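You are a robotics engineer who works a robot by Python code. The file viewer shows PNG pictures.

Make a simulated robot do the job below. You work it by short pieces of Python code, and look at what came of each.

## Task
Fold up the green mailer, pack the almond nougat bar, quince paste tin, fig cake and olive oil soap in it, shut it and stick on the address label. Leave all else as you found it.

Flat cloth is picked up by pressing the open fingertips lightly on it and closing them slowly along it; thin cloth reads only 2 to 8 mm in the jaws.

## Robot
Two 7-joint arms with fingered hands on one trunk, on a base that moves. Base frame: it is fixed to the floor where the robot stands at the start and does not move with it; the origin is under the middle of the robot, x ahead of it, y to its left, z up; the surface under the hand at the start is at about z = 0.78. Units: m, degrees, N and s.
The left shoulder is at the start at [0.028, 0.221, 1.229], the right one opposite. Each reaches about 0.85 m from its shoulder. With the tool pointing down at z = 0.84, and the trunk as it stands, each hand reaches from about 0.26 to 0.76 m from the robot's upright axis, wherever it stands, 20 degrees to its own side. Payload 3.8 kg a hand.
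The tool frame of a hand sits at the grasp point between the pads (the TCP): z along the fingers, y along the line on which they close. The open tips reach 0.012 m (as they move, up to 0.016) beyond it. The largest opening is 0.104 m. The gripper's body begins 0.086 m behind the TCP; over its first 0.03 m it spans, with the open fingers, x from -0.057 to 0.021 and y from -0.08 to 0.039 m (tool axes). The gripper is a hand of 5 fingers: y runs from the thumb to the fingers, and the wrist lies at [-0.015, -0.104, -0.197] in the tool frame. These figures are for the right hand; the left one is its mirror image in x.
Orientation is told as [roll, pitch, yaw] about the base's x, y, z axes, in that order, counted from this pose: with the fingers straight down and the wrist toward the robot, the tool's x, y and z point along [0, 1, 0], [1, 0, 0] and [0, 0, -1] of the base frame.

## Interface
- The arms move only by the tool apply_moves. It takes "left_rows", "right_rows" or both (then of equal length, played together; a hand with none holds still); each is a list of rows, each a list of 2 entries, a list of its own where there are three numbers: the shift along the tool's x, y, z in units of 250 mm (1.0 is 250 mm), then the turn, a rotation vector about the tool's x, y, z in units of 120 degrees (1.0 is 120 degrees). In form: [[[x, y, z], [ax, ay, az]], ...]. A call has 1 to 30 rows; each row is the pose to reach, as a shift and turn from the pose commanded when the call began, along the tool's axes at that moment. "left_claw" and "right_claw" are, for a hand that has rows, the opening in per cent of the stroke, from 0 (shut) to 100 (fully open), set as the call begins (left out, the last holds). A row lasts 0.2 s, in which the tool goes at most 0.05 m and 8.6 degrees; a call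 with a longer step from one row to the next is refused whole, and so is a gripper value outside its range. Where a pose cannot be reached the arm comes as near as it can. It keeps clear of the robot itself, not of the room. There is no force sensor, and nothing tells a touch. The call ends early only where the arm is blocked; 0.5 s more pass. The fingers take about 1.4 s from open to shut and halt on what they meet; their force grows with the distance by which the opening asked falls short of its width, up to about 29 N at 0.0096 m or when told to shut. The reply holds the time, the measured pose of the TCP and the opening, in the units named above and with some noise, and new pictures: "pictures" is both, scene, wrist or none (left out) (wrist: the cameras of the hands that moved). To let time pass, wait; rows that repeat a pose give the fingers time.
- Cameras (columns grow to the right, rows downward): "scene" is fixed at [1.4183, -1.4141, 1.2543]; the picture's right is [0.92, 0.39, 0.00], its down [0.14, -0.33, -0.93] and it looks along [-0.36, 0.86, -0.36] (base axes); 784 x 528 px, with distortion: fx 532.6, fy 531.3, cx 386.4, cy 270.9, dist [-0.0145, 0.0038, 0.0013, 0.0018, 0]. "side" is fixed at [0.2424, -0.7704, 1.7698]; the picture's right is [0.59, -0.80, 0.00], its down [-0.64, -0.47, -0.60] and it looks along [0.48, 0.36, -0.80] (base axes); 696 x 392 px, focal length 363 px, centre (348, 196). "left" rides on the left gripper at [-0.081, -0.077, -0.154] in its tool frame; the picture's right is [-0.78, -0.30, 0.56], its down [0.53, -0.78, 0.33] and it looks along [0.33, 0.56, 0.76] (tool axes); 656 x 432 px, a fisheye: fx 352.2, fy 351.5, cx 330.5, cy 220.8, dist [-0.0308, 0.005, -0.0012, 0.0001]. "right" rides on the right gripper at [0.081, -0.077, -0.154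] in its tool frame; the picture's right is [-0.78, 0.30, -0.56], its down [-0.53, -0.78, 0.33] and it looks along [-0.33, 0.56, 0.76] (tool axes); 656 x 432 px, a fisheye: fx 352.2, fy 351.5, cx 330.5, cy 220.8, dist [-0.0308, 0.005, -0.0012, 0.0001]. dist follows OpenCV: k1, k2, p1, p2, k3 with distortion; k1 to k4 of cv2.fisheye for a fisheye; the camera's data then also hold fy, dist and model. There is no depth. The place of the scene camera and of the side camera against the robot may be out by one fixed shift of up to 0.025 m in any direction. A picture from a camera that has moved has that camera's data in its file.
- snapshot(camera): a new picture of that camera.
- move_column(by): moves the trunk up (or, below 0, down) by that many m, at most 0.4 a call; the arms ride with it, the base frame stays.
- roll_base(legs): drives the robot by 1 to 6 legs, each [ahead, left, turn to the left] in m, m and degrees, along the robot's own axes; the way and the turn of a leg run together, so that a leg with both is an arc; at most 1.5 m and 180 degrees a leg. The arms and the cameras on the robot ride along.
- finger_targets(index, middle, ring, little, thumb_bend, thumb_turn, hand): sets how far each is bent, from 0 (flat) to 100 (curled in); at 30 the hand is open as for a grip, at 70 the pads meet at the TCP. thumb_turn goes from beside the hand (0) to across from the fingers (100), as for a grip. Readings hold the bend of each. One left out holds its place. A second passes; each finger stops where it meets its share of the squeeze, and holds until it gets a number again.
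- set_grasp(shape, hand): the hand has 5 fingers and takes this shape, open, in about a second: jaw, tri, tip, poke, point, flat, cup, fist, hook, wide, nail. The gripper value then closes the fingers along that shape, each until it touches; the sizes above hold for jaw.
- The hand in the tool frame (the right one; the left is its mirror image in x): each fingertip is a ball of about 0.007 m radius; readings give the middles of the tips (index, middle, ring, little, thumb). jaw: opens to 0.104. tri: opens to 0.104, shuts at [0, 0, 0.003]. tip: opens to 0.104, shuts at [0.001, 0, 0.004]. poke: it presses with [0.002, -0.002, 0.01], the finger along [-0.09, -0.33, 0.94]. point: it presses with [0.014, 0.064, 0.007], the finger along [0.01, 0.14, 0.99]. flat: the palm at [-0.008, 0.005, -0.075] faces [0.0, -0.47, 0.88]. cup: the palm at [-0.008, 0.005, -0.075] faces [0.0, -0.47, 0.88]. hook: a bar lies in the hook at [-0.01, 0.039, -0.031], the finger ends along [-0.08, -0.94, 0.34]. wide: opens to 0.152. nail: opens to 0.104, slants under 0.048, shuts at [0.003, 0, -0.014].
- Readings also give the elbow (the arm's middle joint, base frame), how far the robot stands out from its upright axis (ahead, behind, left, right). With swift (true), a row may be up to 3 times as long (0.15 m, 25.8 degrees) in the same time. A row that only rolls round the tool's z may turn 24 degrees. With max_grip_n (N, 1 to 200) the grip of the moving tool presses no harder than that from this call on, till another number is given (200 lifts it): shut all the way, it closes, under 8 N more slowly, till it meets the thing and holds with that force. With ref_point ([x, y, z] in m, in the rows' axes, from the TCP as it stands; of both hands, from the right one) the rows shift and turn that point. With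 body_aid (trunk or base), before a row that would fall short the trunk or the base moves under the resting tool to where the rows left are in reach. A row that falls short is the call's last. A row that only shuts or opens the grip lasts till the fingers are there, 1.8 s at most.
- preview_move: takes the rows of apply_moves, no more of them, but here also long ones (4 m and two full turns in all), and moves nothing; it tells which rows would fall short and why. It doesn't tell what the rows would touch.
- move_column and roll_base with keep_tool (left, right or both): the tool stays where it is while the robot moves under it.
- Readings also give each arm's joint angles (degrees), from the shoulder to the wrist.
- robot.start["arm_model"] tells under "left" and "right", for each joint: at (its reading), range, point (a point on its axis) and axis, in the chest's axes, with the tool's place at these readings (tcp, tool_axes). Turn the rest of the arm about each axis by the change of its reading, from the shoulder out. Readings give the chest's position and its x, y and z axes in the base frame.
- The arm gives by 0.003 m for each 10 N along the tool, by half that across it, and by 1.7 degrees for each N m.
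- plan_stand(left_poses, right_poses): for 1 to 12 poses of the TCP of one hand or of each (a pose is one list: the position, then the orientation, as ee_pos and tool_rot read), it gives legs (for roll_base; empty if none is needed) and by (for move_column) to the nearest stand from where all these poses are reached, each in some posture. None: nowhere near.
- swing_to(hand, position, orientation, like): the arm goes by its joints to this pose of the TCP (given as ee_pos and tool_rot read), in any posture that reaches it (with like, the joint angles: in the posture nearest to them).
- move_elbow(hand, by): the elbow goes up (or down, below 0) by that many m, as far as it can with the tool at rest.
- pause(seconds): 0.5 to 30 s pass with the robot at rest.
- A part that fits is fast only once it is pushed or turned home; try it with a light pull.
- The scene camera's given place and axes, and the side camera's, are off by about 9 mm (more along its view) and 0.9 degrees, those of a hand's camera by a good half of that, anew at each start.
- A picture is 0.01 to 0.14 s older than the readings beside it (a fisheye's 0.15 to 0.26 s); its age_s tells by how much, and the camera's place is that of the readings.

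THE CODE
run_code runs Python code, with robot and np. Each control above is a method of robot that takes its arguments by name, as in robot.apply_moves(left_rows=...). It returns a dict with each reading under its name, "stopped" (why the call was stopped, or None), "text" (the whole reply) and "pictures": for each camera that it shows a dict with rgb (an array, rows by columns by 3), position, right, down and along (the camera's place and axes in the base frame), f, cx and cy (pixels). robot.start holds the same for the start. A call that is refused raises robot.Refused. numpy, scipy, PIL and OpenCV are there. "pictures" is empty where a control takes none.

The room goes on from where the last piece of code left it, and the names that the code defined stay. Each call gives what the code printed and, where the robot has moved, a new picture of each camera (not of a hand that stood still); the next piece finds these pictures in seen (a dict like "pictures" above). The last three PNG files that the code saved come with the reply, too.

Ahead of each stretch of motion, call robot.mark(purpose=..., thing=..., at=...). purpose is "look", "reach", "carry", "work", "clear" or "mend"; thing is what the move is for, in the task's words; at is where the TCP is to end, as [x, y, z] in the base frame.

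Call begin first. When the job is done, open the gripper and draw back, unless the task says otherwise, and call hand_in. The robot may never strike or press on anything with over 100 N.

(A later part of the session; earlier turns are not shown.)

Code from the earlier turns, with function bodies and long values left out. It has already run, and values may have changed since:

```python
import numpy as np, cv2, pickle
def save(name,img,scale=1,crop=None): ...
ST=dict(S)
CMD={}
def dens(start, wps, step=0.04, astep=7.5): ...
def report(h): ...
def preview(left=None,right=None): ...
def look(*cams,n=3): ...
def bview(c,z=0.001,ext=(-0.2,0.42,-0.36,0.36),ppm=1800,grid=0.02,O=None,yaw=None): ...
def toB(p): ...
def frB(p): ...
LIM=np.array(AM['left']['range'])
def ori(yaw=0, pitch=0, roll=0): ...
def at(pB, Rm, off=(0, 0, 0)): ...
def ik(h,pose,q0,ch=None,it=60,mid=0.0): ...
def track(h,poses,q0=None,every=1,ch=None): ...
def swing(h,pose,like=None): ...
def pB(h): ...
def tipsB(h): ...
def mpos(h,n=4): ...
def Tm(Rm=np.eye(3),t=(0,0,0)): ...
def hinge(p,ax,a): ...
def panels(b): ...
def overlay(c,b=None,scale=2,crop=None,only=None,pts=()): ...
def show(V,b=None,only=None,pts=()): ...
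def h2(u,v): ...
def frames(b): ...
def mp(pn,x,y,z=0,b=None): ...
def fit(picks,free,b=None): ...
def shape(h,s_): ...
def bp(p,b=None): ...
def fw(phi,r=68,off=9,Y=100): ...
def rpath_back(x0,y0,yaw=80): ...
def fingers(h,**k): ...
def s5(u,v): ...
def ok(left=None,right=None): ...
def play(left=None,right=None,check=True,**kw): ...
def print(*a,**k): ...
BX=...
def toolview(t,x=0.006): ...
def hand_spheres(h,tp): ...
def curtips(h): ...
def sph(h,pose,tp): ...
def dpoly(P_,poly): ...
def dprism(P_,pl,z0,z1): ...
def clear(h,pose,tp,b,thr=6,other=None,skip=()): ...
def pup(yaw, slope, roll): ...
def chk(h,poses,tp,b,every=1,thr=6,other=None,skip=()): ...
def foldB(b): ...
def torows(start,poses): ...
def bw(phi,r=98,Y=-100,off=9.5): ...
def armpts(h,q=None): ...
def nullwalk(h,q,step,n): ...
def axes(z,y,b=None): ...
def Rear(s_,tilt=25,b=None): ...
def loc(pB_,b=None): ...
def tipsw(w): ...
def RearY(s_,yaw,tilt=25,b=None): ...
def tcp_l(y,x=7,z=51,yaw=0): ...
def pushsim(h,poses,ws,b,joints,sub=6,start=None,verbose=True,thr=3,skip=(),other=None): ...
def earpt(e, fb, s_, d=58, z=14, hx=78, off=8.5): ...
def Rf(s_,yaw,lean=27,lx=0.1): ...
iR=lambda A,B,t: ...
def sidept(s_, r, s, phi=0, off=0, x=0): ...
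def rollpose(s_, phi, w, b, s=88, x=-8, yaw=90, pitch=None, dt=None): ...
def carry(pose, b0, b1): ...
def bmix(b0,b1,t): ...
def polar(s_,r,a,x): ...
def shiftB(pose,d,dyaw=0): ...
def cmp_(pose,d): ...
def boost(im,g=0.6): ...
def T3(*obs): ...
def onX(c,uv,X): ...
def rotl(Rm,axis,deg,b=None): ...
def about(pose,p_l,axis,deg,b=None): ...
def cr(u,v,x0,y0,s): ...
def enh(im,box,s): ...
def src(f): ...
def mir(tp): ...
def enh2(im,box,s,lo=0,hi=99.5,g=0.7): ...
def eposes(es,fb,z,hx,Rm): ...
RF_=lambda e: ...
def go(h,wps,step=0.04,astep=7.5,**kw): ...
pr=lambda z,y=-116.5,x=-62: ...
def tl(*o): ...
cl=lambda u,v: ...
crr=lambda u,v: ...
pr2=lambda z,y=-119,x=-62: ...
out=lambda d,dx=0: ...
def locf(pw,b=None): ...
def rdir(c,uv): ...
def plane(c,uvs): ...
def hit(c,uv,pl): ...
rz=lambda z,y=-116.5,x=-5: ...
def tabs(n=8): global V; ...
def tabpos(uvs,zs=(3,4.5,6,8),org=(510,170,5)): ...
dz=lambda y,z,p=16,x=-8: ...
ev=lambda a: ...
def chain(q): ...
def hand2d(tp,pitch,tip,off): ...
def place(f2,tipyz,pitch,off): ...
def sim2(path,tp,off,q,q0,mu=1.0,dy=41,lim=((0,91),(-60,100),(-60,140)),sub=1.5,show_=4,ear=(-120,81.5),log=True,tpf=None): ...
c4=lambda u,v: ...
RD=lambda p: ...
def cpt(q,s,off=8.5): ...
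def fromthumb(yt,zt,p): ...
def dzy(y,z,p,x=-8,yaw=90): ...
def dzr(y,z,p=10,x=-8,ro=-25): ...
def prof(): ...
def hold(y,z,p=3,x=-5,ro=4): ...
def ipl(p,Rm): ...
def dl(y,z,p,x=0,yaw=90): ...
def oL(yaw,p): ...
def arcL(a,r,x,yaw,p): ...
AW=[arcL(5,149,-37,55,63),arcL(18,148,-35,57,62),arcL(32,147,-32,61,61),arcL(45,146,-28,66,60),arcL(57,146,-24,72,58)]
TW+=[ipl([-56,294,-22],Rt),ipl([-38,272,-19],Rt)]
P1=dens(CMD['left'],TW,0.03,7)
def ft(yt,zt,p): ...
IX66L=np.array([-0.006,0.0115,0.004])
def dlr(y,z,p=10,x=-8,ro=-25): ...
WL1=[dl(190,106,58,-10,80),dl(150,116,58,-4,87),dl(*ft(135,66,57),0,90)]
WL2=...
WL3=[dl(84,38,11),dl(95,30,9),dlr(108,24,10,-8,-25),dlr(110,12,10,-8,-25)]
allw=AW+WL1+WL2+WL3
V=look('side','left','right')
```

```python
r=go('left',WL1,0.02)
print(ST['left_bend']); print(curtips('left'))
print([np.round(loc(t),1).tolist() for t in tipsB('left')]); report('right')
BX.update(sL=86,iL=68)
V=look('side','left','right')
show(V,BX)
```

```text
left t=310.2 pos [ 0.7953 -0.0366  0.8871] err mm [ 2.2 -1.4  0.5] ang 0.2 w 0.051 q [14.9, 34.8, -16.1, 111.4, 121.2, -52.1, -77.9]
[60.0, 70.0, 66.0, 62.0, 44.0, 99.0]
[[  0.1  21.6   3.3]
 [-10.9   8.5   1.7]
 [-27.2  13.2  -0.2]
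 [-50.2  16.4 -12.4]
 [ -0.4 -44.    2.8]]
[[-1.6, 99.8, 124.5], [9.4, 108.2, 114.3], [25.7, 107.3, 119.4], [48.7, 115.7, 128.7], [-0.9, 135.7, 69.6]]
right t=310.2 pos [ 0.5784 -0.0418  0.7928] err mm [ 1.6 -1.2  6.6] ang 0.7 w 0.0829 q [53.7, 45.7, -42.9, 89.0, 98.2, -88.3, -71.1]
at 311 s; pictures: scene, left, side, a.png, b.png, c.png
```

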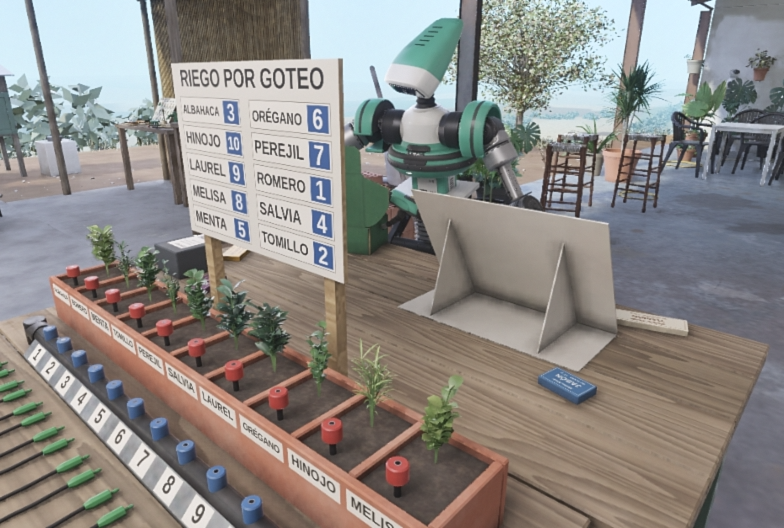

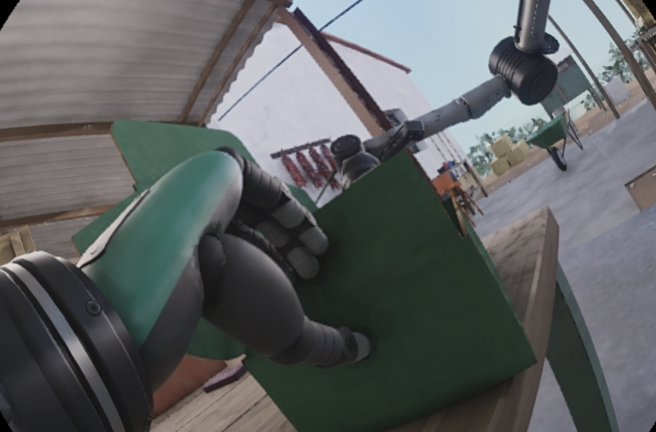

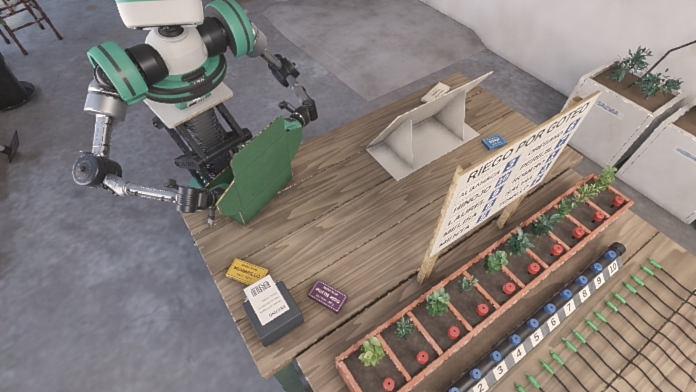

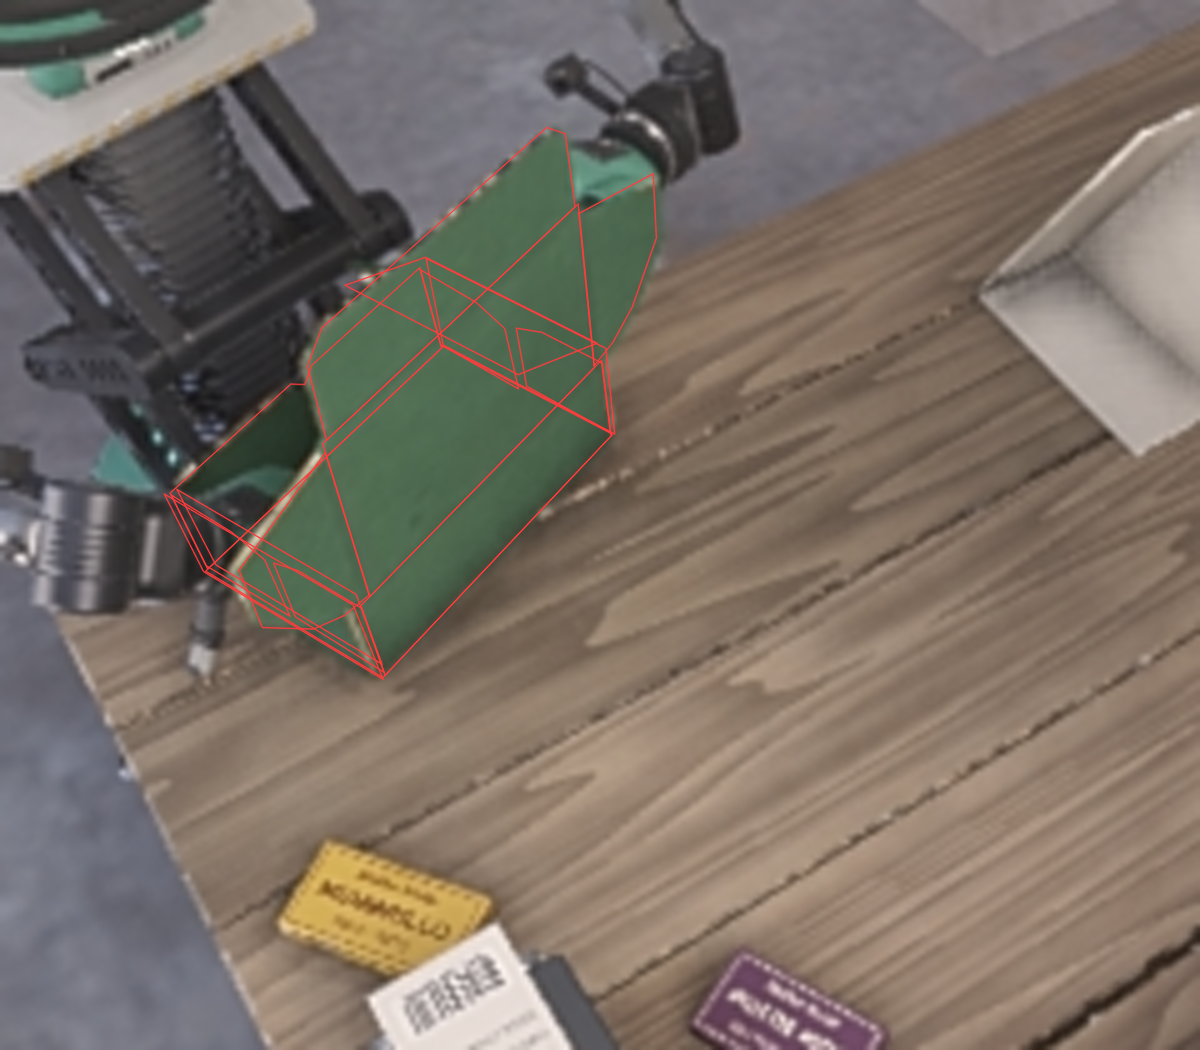

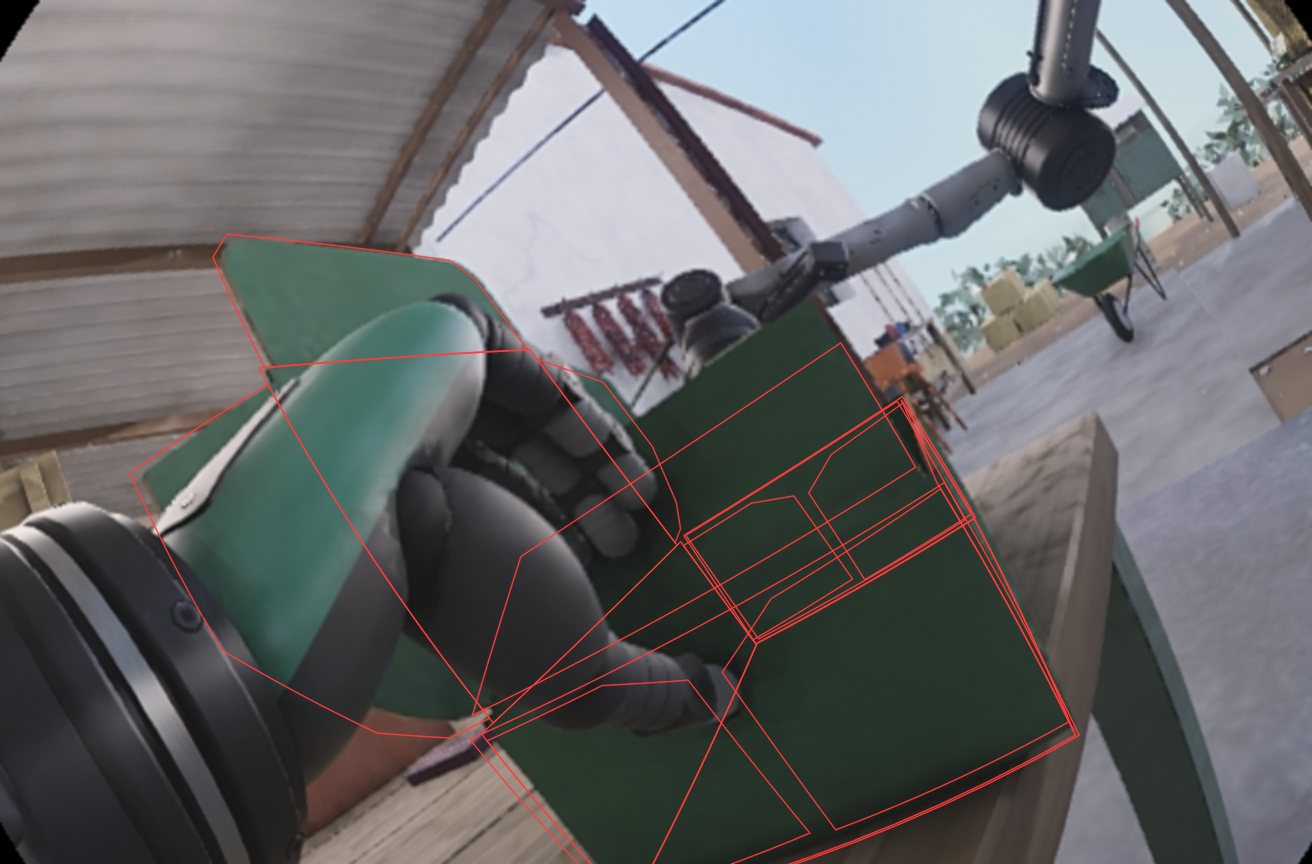

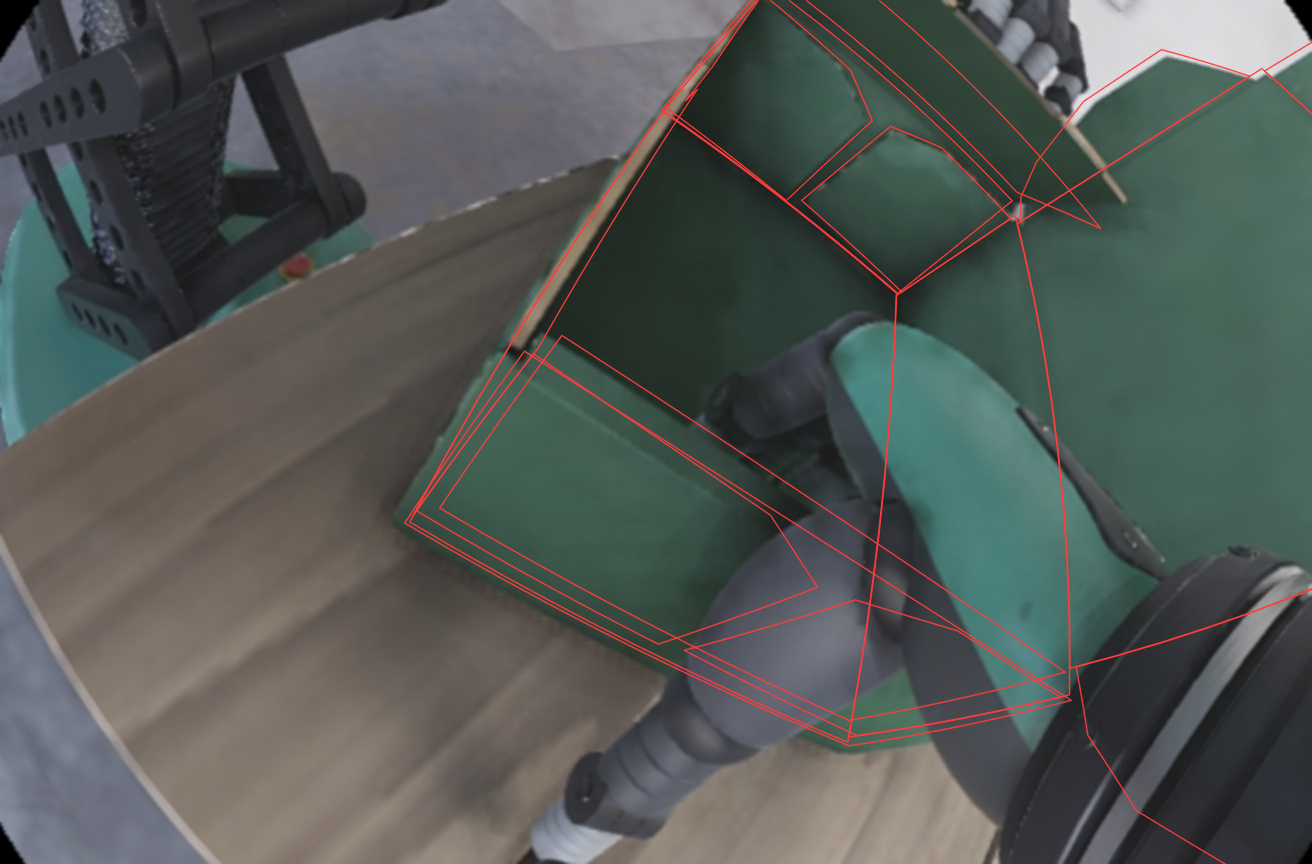

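```python
THL=np.array([0,-0.044,0.003])
def tl_(yt,zt,p,x=-2): return at(bp([x,yt,zt]),oL(90,p),THL)
W=[tl_(129,68,55),tl_(127.5,65,45),tl_(127.5,61,37)]
robot.mark(purpose='work',thing='green mailer: roll the left inner panel',at=[float(v) for v in W[-1][0]])
r=go('left',W,0.012,astep=4)
print(ST['left_bend']); print(curtips('left'))
print([np.round(loc(t),1).tolist() for t in tipsB('left')]); report('right')
BX.update(sL=90,iL=105)
V=look('left','right',n=6)
save('a.png',overlay(V['left'],BX,2))
save('b.png',boost(V['left']['rgb'],0.6),5,(380,130,600,380))
save('c.png',overlay(V['right'],BX,3,(300,0,656,220)))
```

```text
left t=312.3 pos [ 0.7763 -0.0386  0.8702] err mm [ 1.1 -1.   1.3] ang 0.2 w 0.0503 q [30.6, 44.4, -31.1, 115.9, 100.5, -47.2, -51.7]
[60.0, 59.0, 66.0, 62.0, 42.0, 98.0]
[[  1.5  20.2   2.3]
 [-10.1  18.8   6.1]
 [-27.2  13.2  -0.2]
 [-45.3  18.7 -12.5]
 [  0.9 -44.4   3.4]]
[[-2.5, 77.6, 101.5], [9.2, 76.4, 97.6], [26.2, 84.6, 99.3], [44.3, 87.6, 112.4], [-1.8, 128.6, 61.9]]
right t=312.3 pos [ 0.5778 -0.04    0.7928] err mm [1.  0.6 6.6] ang 0.6 w 0.0842 q [53.7, 45.8, -42.9, 89.2, 98.3, -88.4, -71.1]
at 312 s; pictures: scene, left, side, a.png, b.png, c.png
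```

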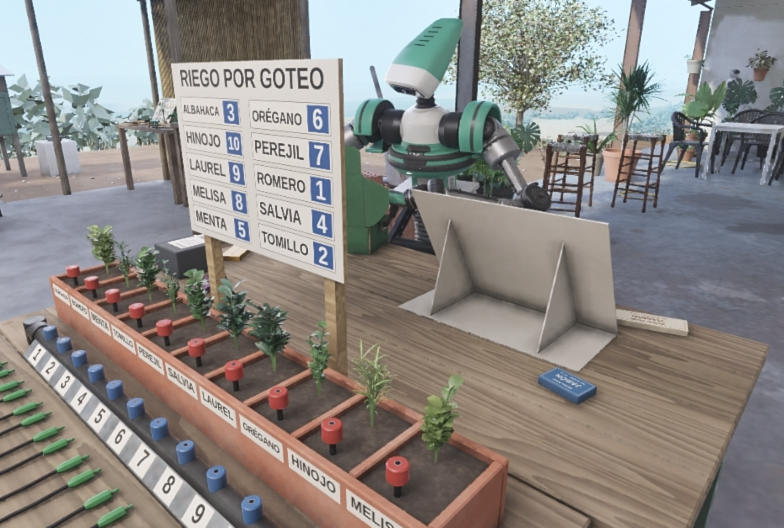

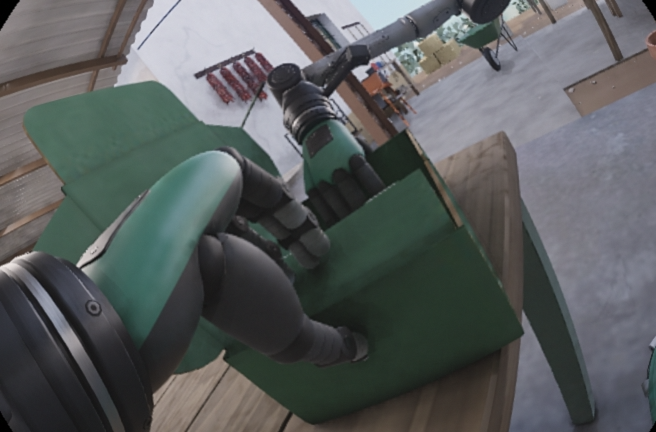

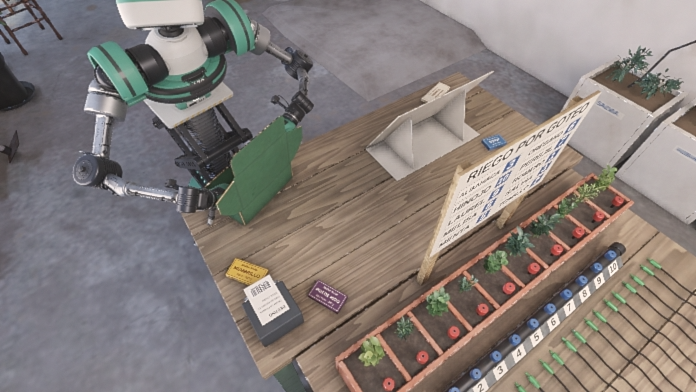

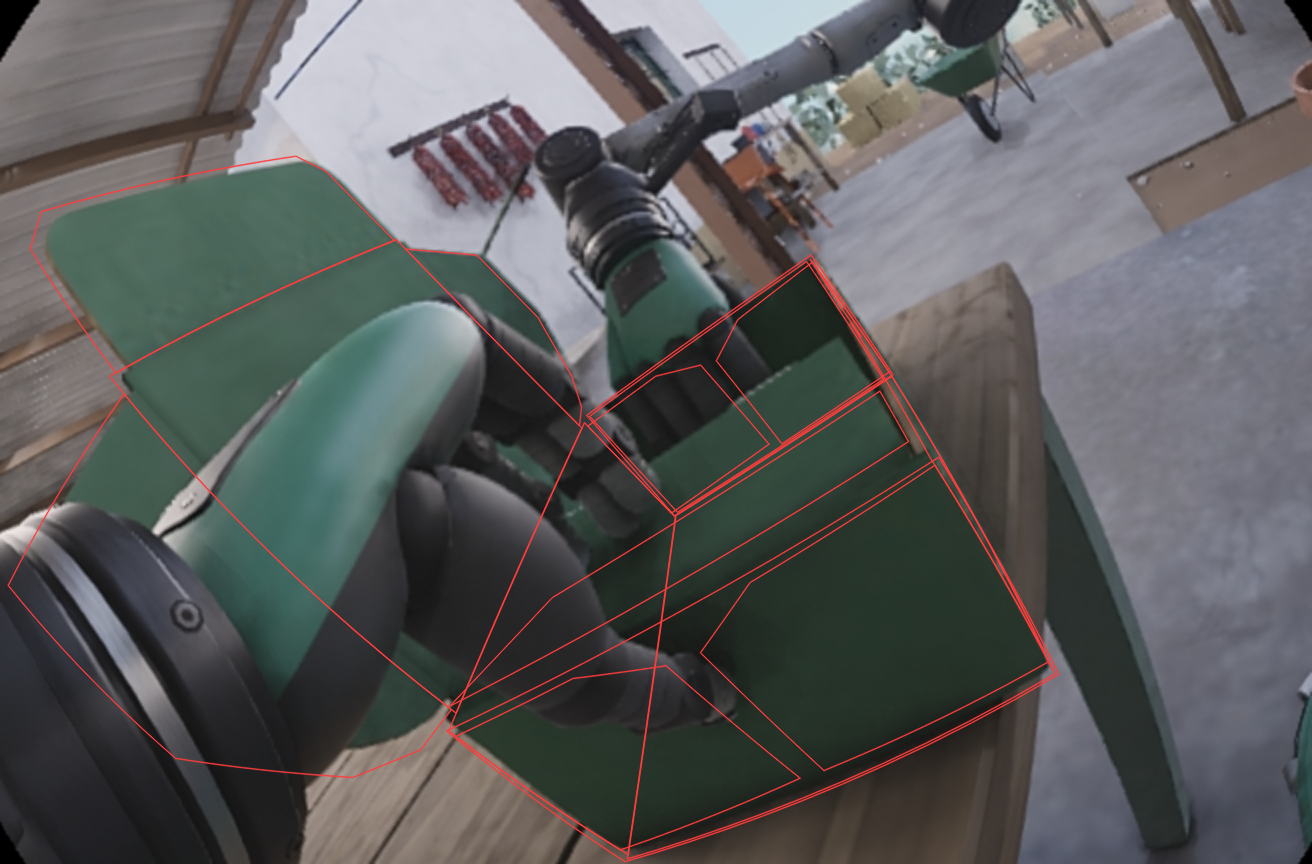

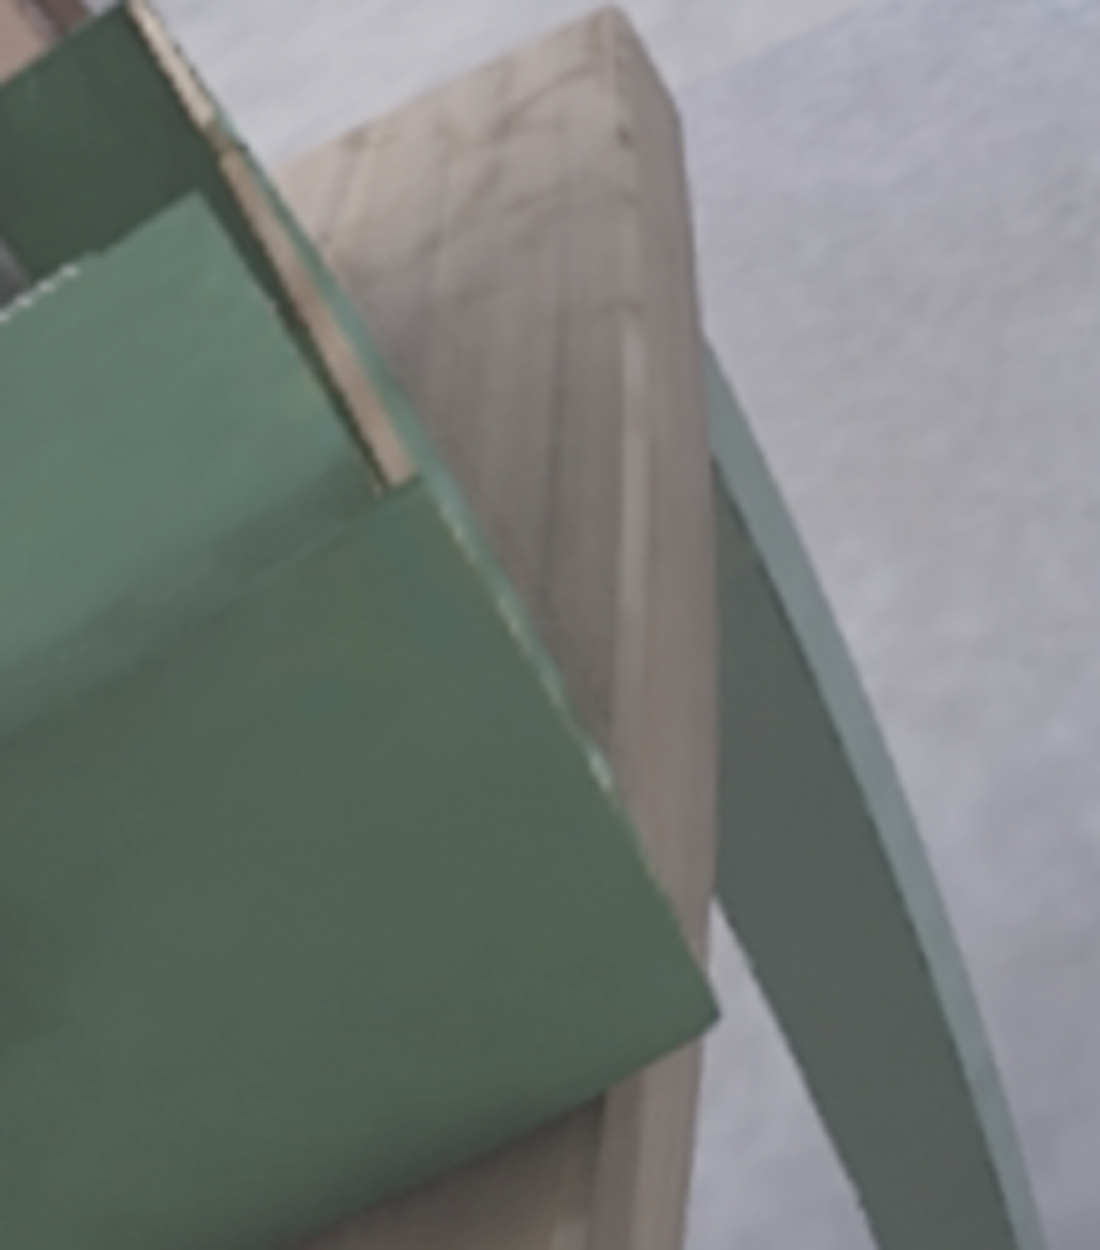

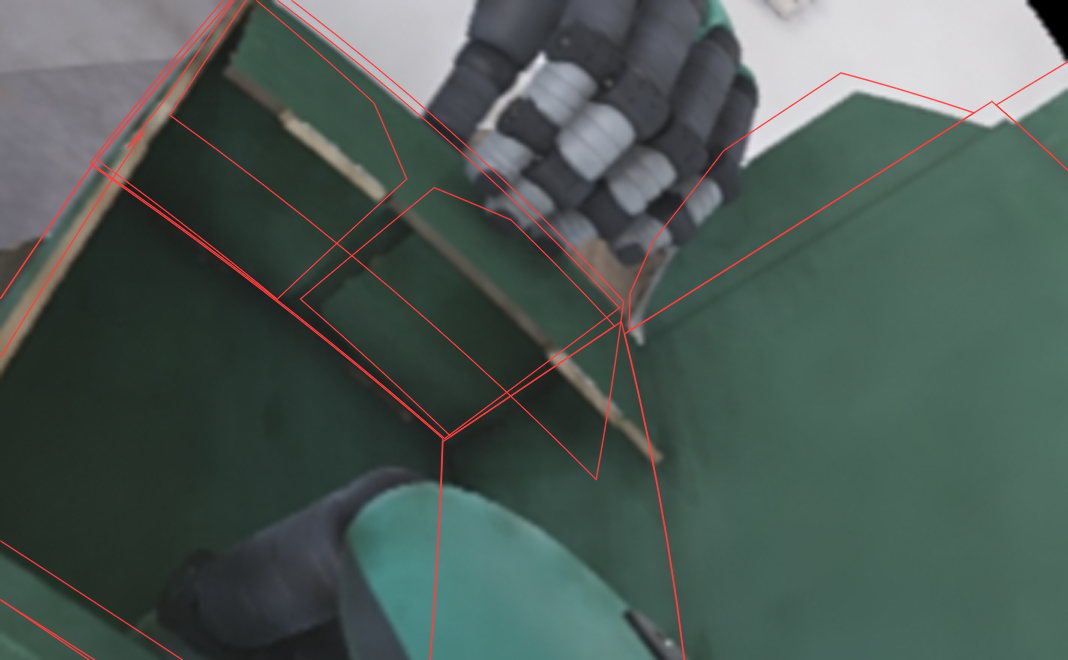

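```python
W=[tl_(128,54,29),tl_(128,44,19),tl_(128.5,36,13)]
robot.mark(purpose='work',thing='green mailer: roll the left inner panel',at=[float(v) for v in W[-1][0]])
r=go('left',W,0.010,astep=4)
print(ST['left_bend']); print(curtips('left'))
print([np.round(loc(t),1).tolist() for t in tipsB('left')]); report('right')
BX.update(sL=90,iL=138)
V=look('left','right',n=6)
save('a.png',overlay(V['left'],BX,2))
save('c.png',enh2(V['right']['rgb'],(310,0,550,200),5,hi=80))
```

```text
left t=314.2 pos [ 0.7671 -0.0399  0.827 ] err mm [-0.3 -1.6 -0.8] ang 0.3 w 0.0504 q [47.2, 40.5, -46.0, 113.8, 76.7, -60.9, -27.8]
[60.0, 59.0, 67.0, 62.0, 36.0, 99.0]
[[  1.5  20.2   2.3]
 [-10.3  19.2   6.2]
 [-29.8  10.5   0.3]
 [-45.3  18.7 -12.5]
 [ -1.1 -44.8   4.1]]
[[-1.9, 65.7, 50.2], [9.9, 65.7, 46.2], [29.3, 75.5, 50.1], [44.8, 70.4, 64.5], [0.9, 128.7, 34.1]]
right t=314.2 pos [ 0.578  -0.0383  0.7944] err mm [1.2 2.3 8.2] ang 0.7 w 0.0819 q [53.6, 45.8, -42.9, 89.4, 98.4, -88.5, -71.1]
at 314 s; pictures: scene, left, side, a.png, c.png
```

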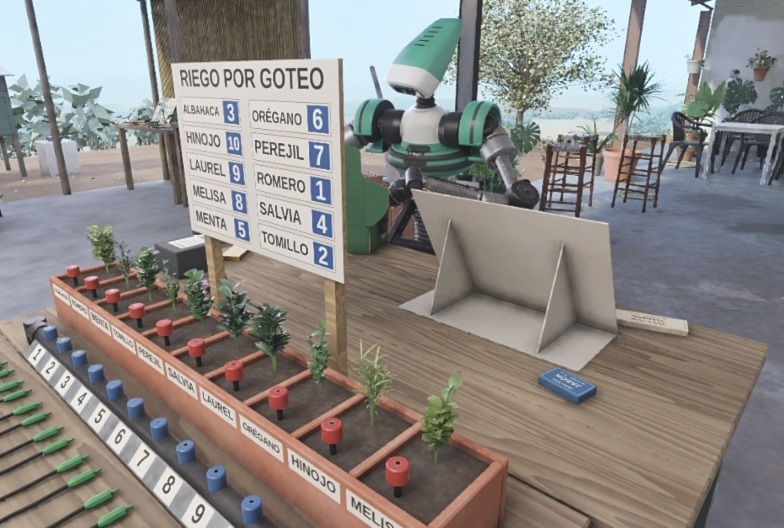

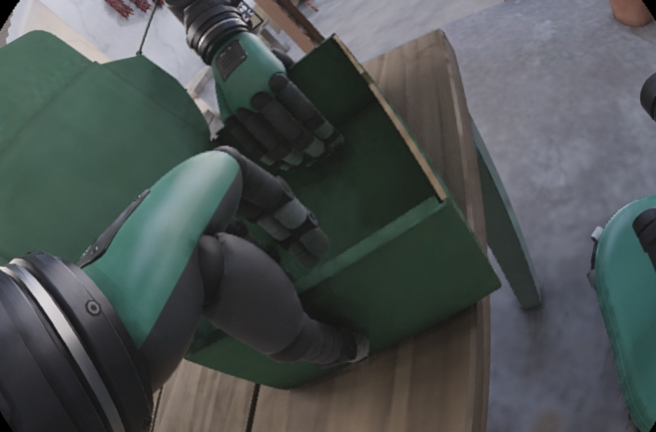

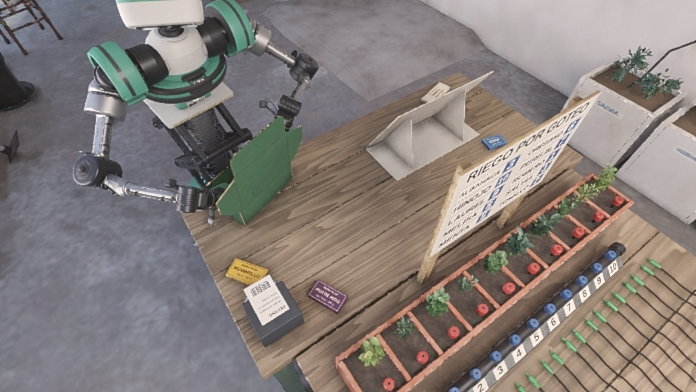

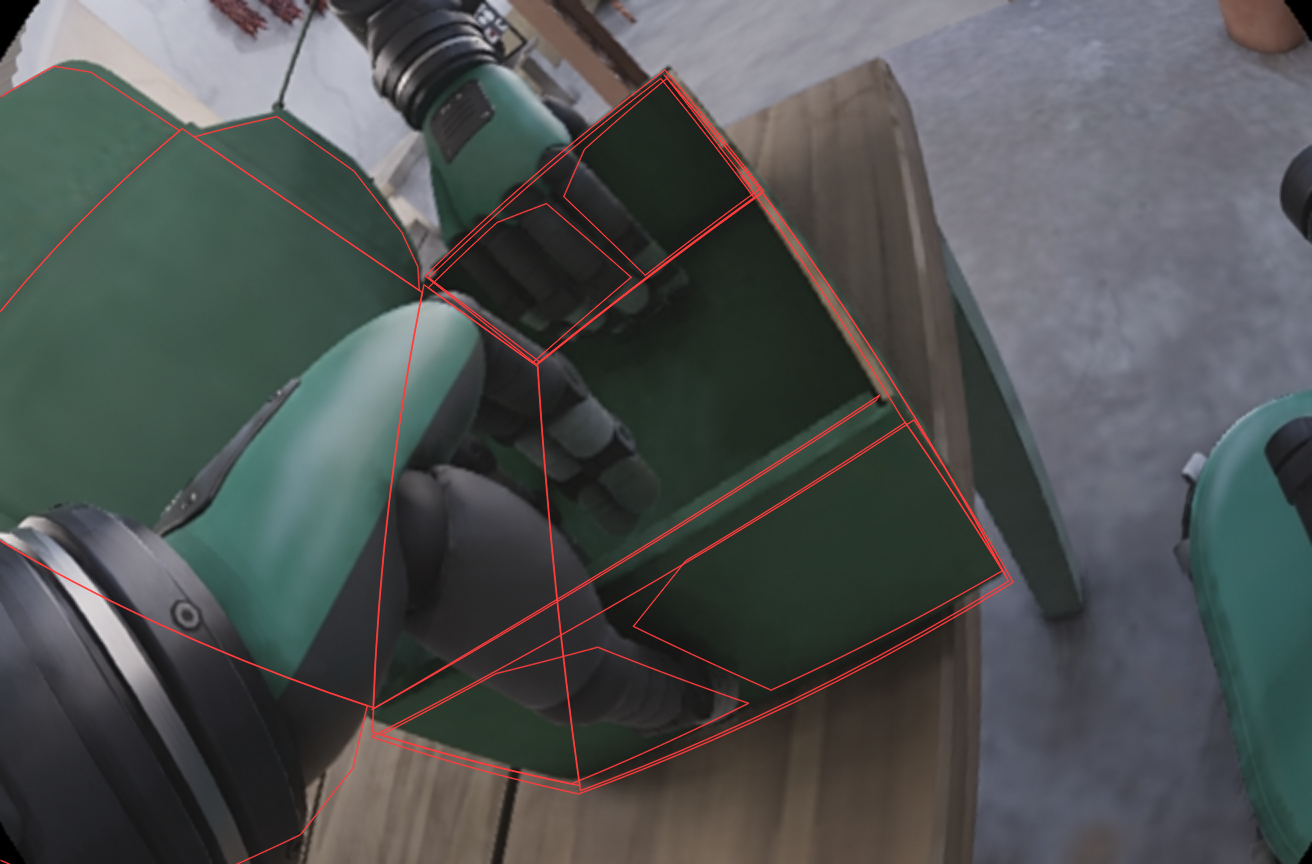

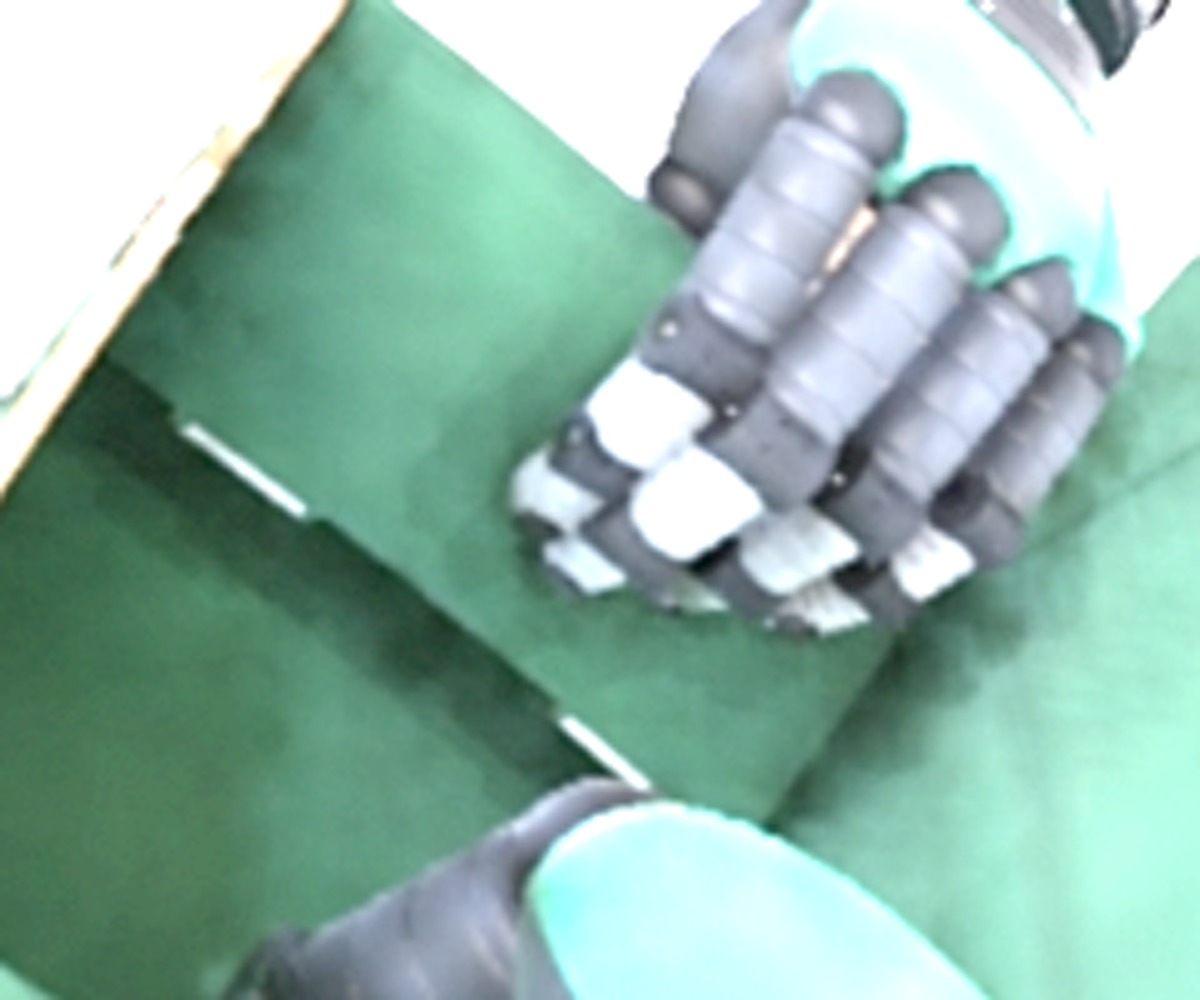

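```python
robot.mark(purpose='work',thing='green mailer: press the left inner panel home',at=[float(v) for v in dlr(106,18)[0]])
r=fingers('left',index=66,middle=66)
r=go('left',[dl(83,38,11,0),dl(93,31,10,0)],0.009,astep=4)
def profL():
    V=look('left','right',n=8)
    print(ST['left_bend'],[np.round(loc(t),1).tolist() for t in tipsB('left')]); report('left'); report('right')
    save('a.png',enh2(V['right']['rgb'],(310,0,530,180),5,hi=75))
    save('b.png',boost(V['left']['rgb'],0.6),4,(200,60,520,330))
    return V
V=profL()
```

```text
[62.0, 61.0, 65.0, 62.0, 43.0, 100.0] [[-0.0034, 0.0169, 0.0036], [0.0116, 0.0182, 0.0059], [0.028, 0.0128, 0.0016], [0.0433, 0.0202, -0.0116], [0.0011, -0.0448, 0.0041]]
left t=316.9 pos [ 0.7855 -0.0363  0.8119] err mm [-1.  -0.6  0. ] ang 0.3 w 0.0438 q [45.9, 42.8, -46.3, 114.3, 76.4, -61.5, -28.7]
[62.0, 62.0, 65.0, 62.0, 46.0, 99.0] [[-6.0, 87.3, 32.3], [10.4, 87.0, 33.6], [24.8, 90.4, 34.9], [40.7, 86.5, 48.0], [-4.3, 143.7, 22.2]]
left t=316.9 pos [ 0.7855 -0.0363  0.8119] err mm [-1.  -0.6  0. ] ang 0.3 w 0.0438 q [45.9, 42.8, -46.3, 114.3, 76.4, -61.5, -28.7]
right t=316.9 pos [ 0.578  -0.0379  0.7943] err mm [1.2 2.7 8.1] ang 0.7 w 0.0845 q [53.6, 45.8, -42.9, 89.4, 98.4, -88.5, -71.1]
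at 317 s; pictures: scene, left, side, a.png, b.png
```

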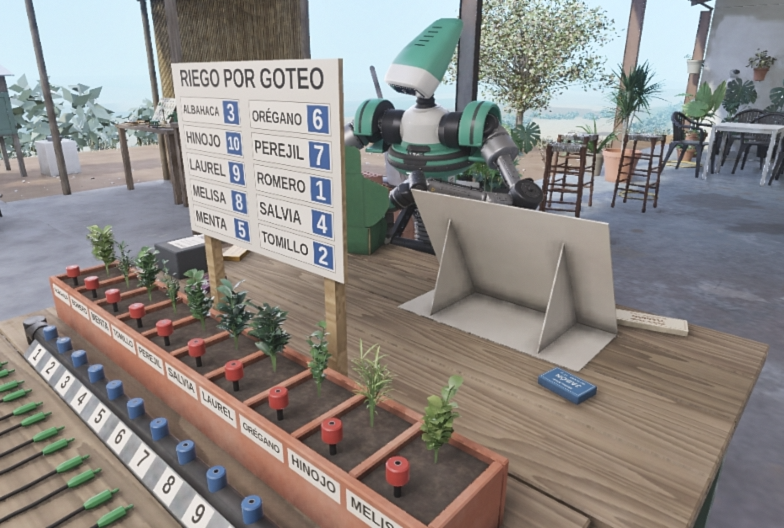

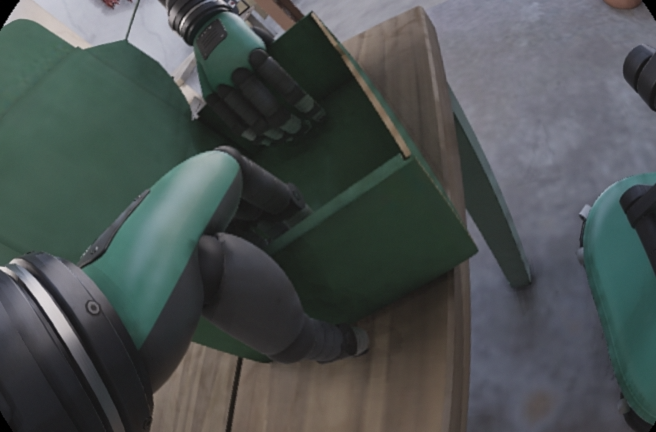

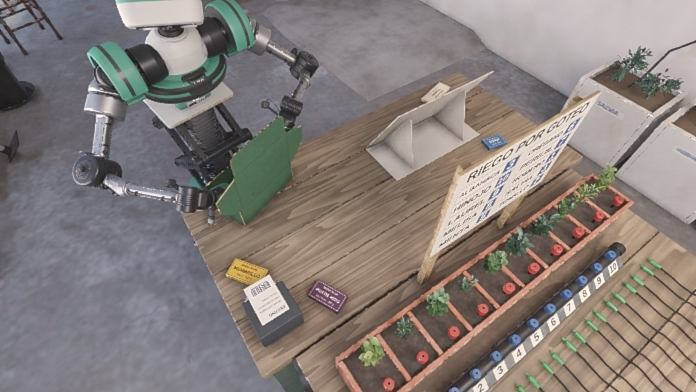

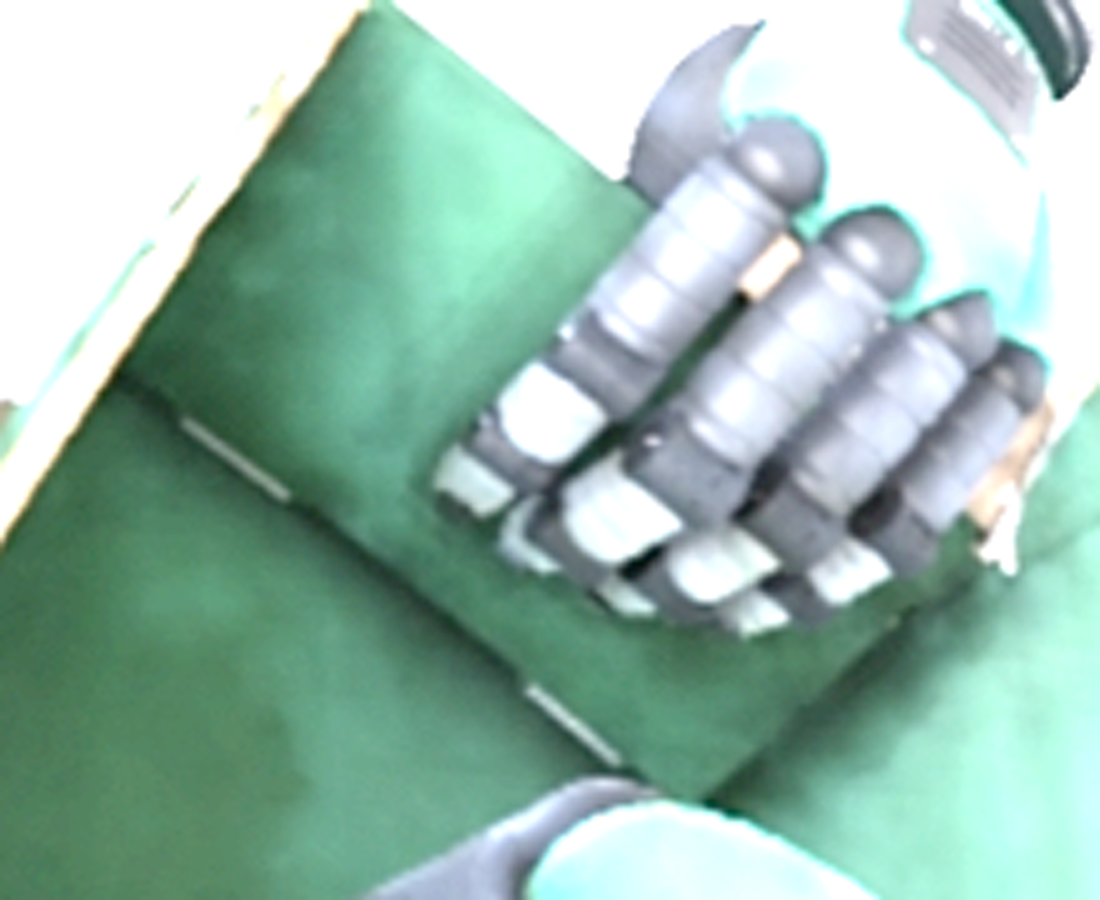

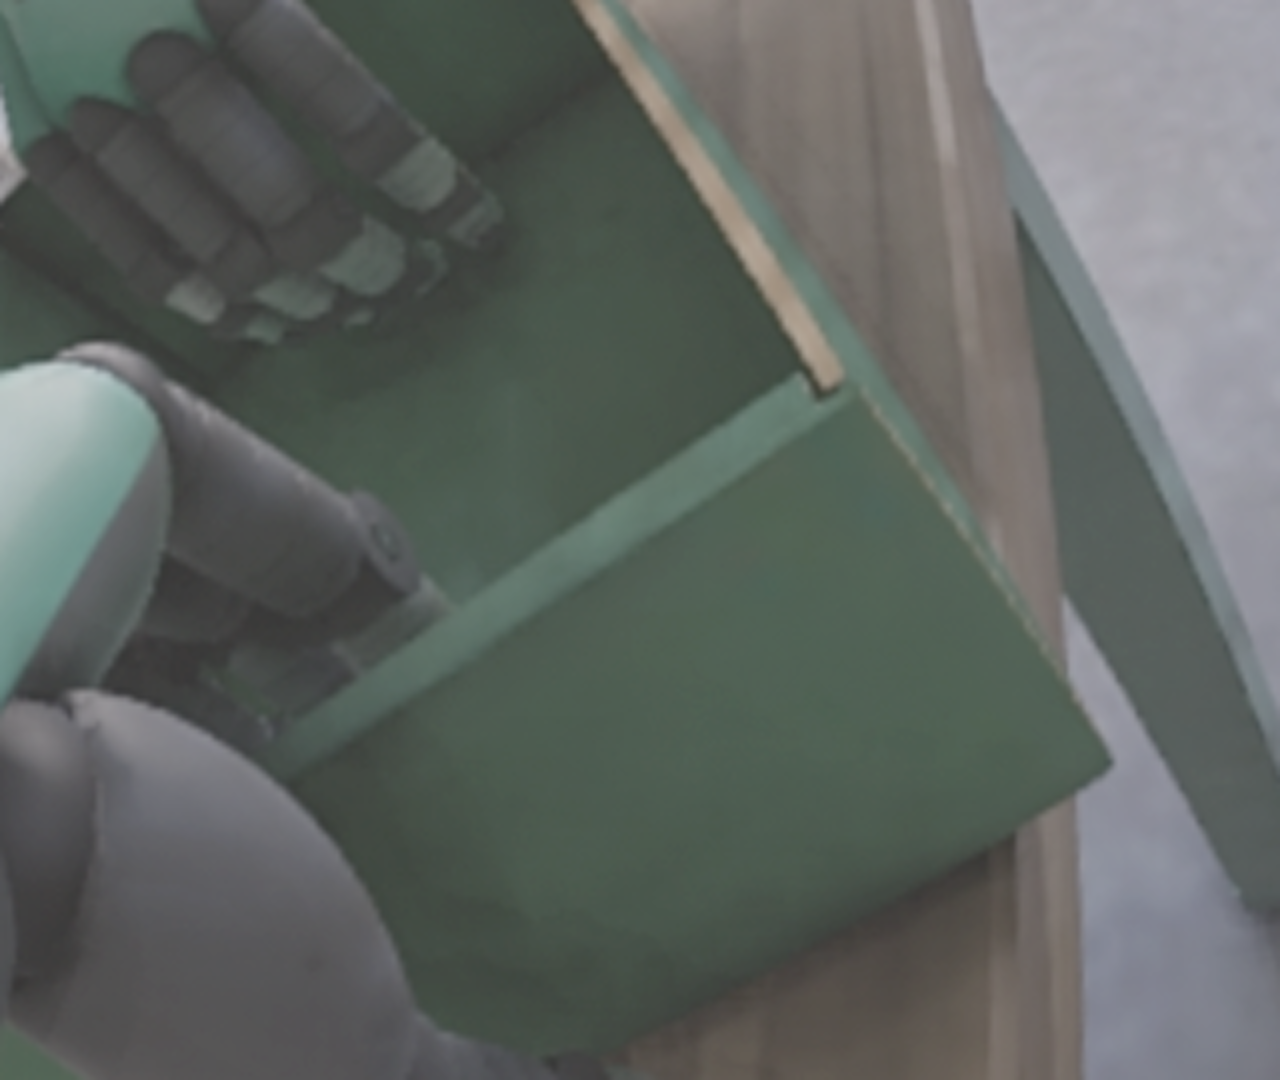

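```python
r=go('left',[dl(103,26,8,0),dl(109,22.5,7,0),dl(113,20,6,0)],0.005,astep=4)
V=profL()
```

```text
left t=318.6 pos [ 0.7979 -0.0367  0.8085] err mm [-8.4 -2.5  6.8] ang 1.4 w 0.0423 q [46.5, 44.2, -46.6, 115.1, 75.7, -63.4, -28.2]
[62.0, 65.0, 63.0, 62.0, 45.0, 99.0] [[-7.6, 101.2, 26.1], [10.1, 102.8, 28.5], [26.0, 102.0, 28.9], [41.9, 98.1, 44.1], [-2.0, 158.1, 20.1]]
left t=318.6 pos [ 0.7979 -0.0367  0.8085] err mm [-8.4 -2.5  6.8] ang 1.4 w 0.0423 q [46.5, 44.2, -46.6, 115.1, 75.7, -63.4, -28.2]
right t=318.6 pos [ 0.5796 -0.0404  0.795 ] err mm [2.8 0.2 8.8] ang 1.1 w 0.0845 q [53.6, 45.6, -42.8, 89.3, 98.6, -88.4, -71.3]
at 319 s; pictures: scene, left, side, a.png, b.png
```

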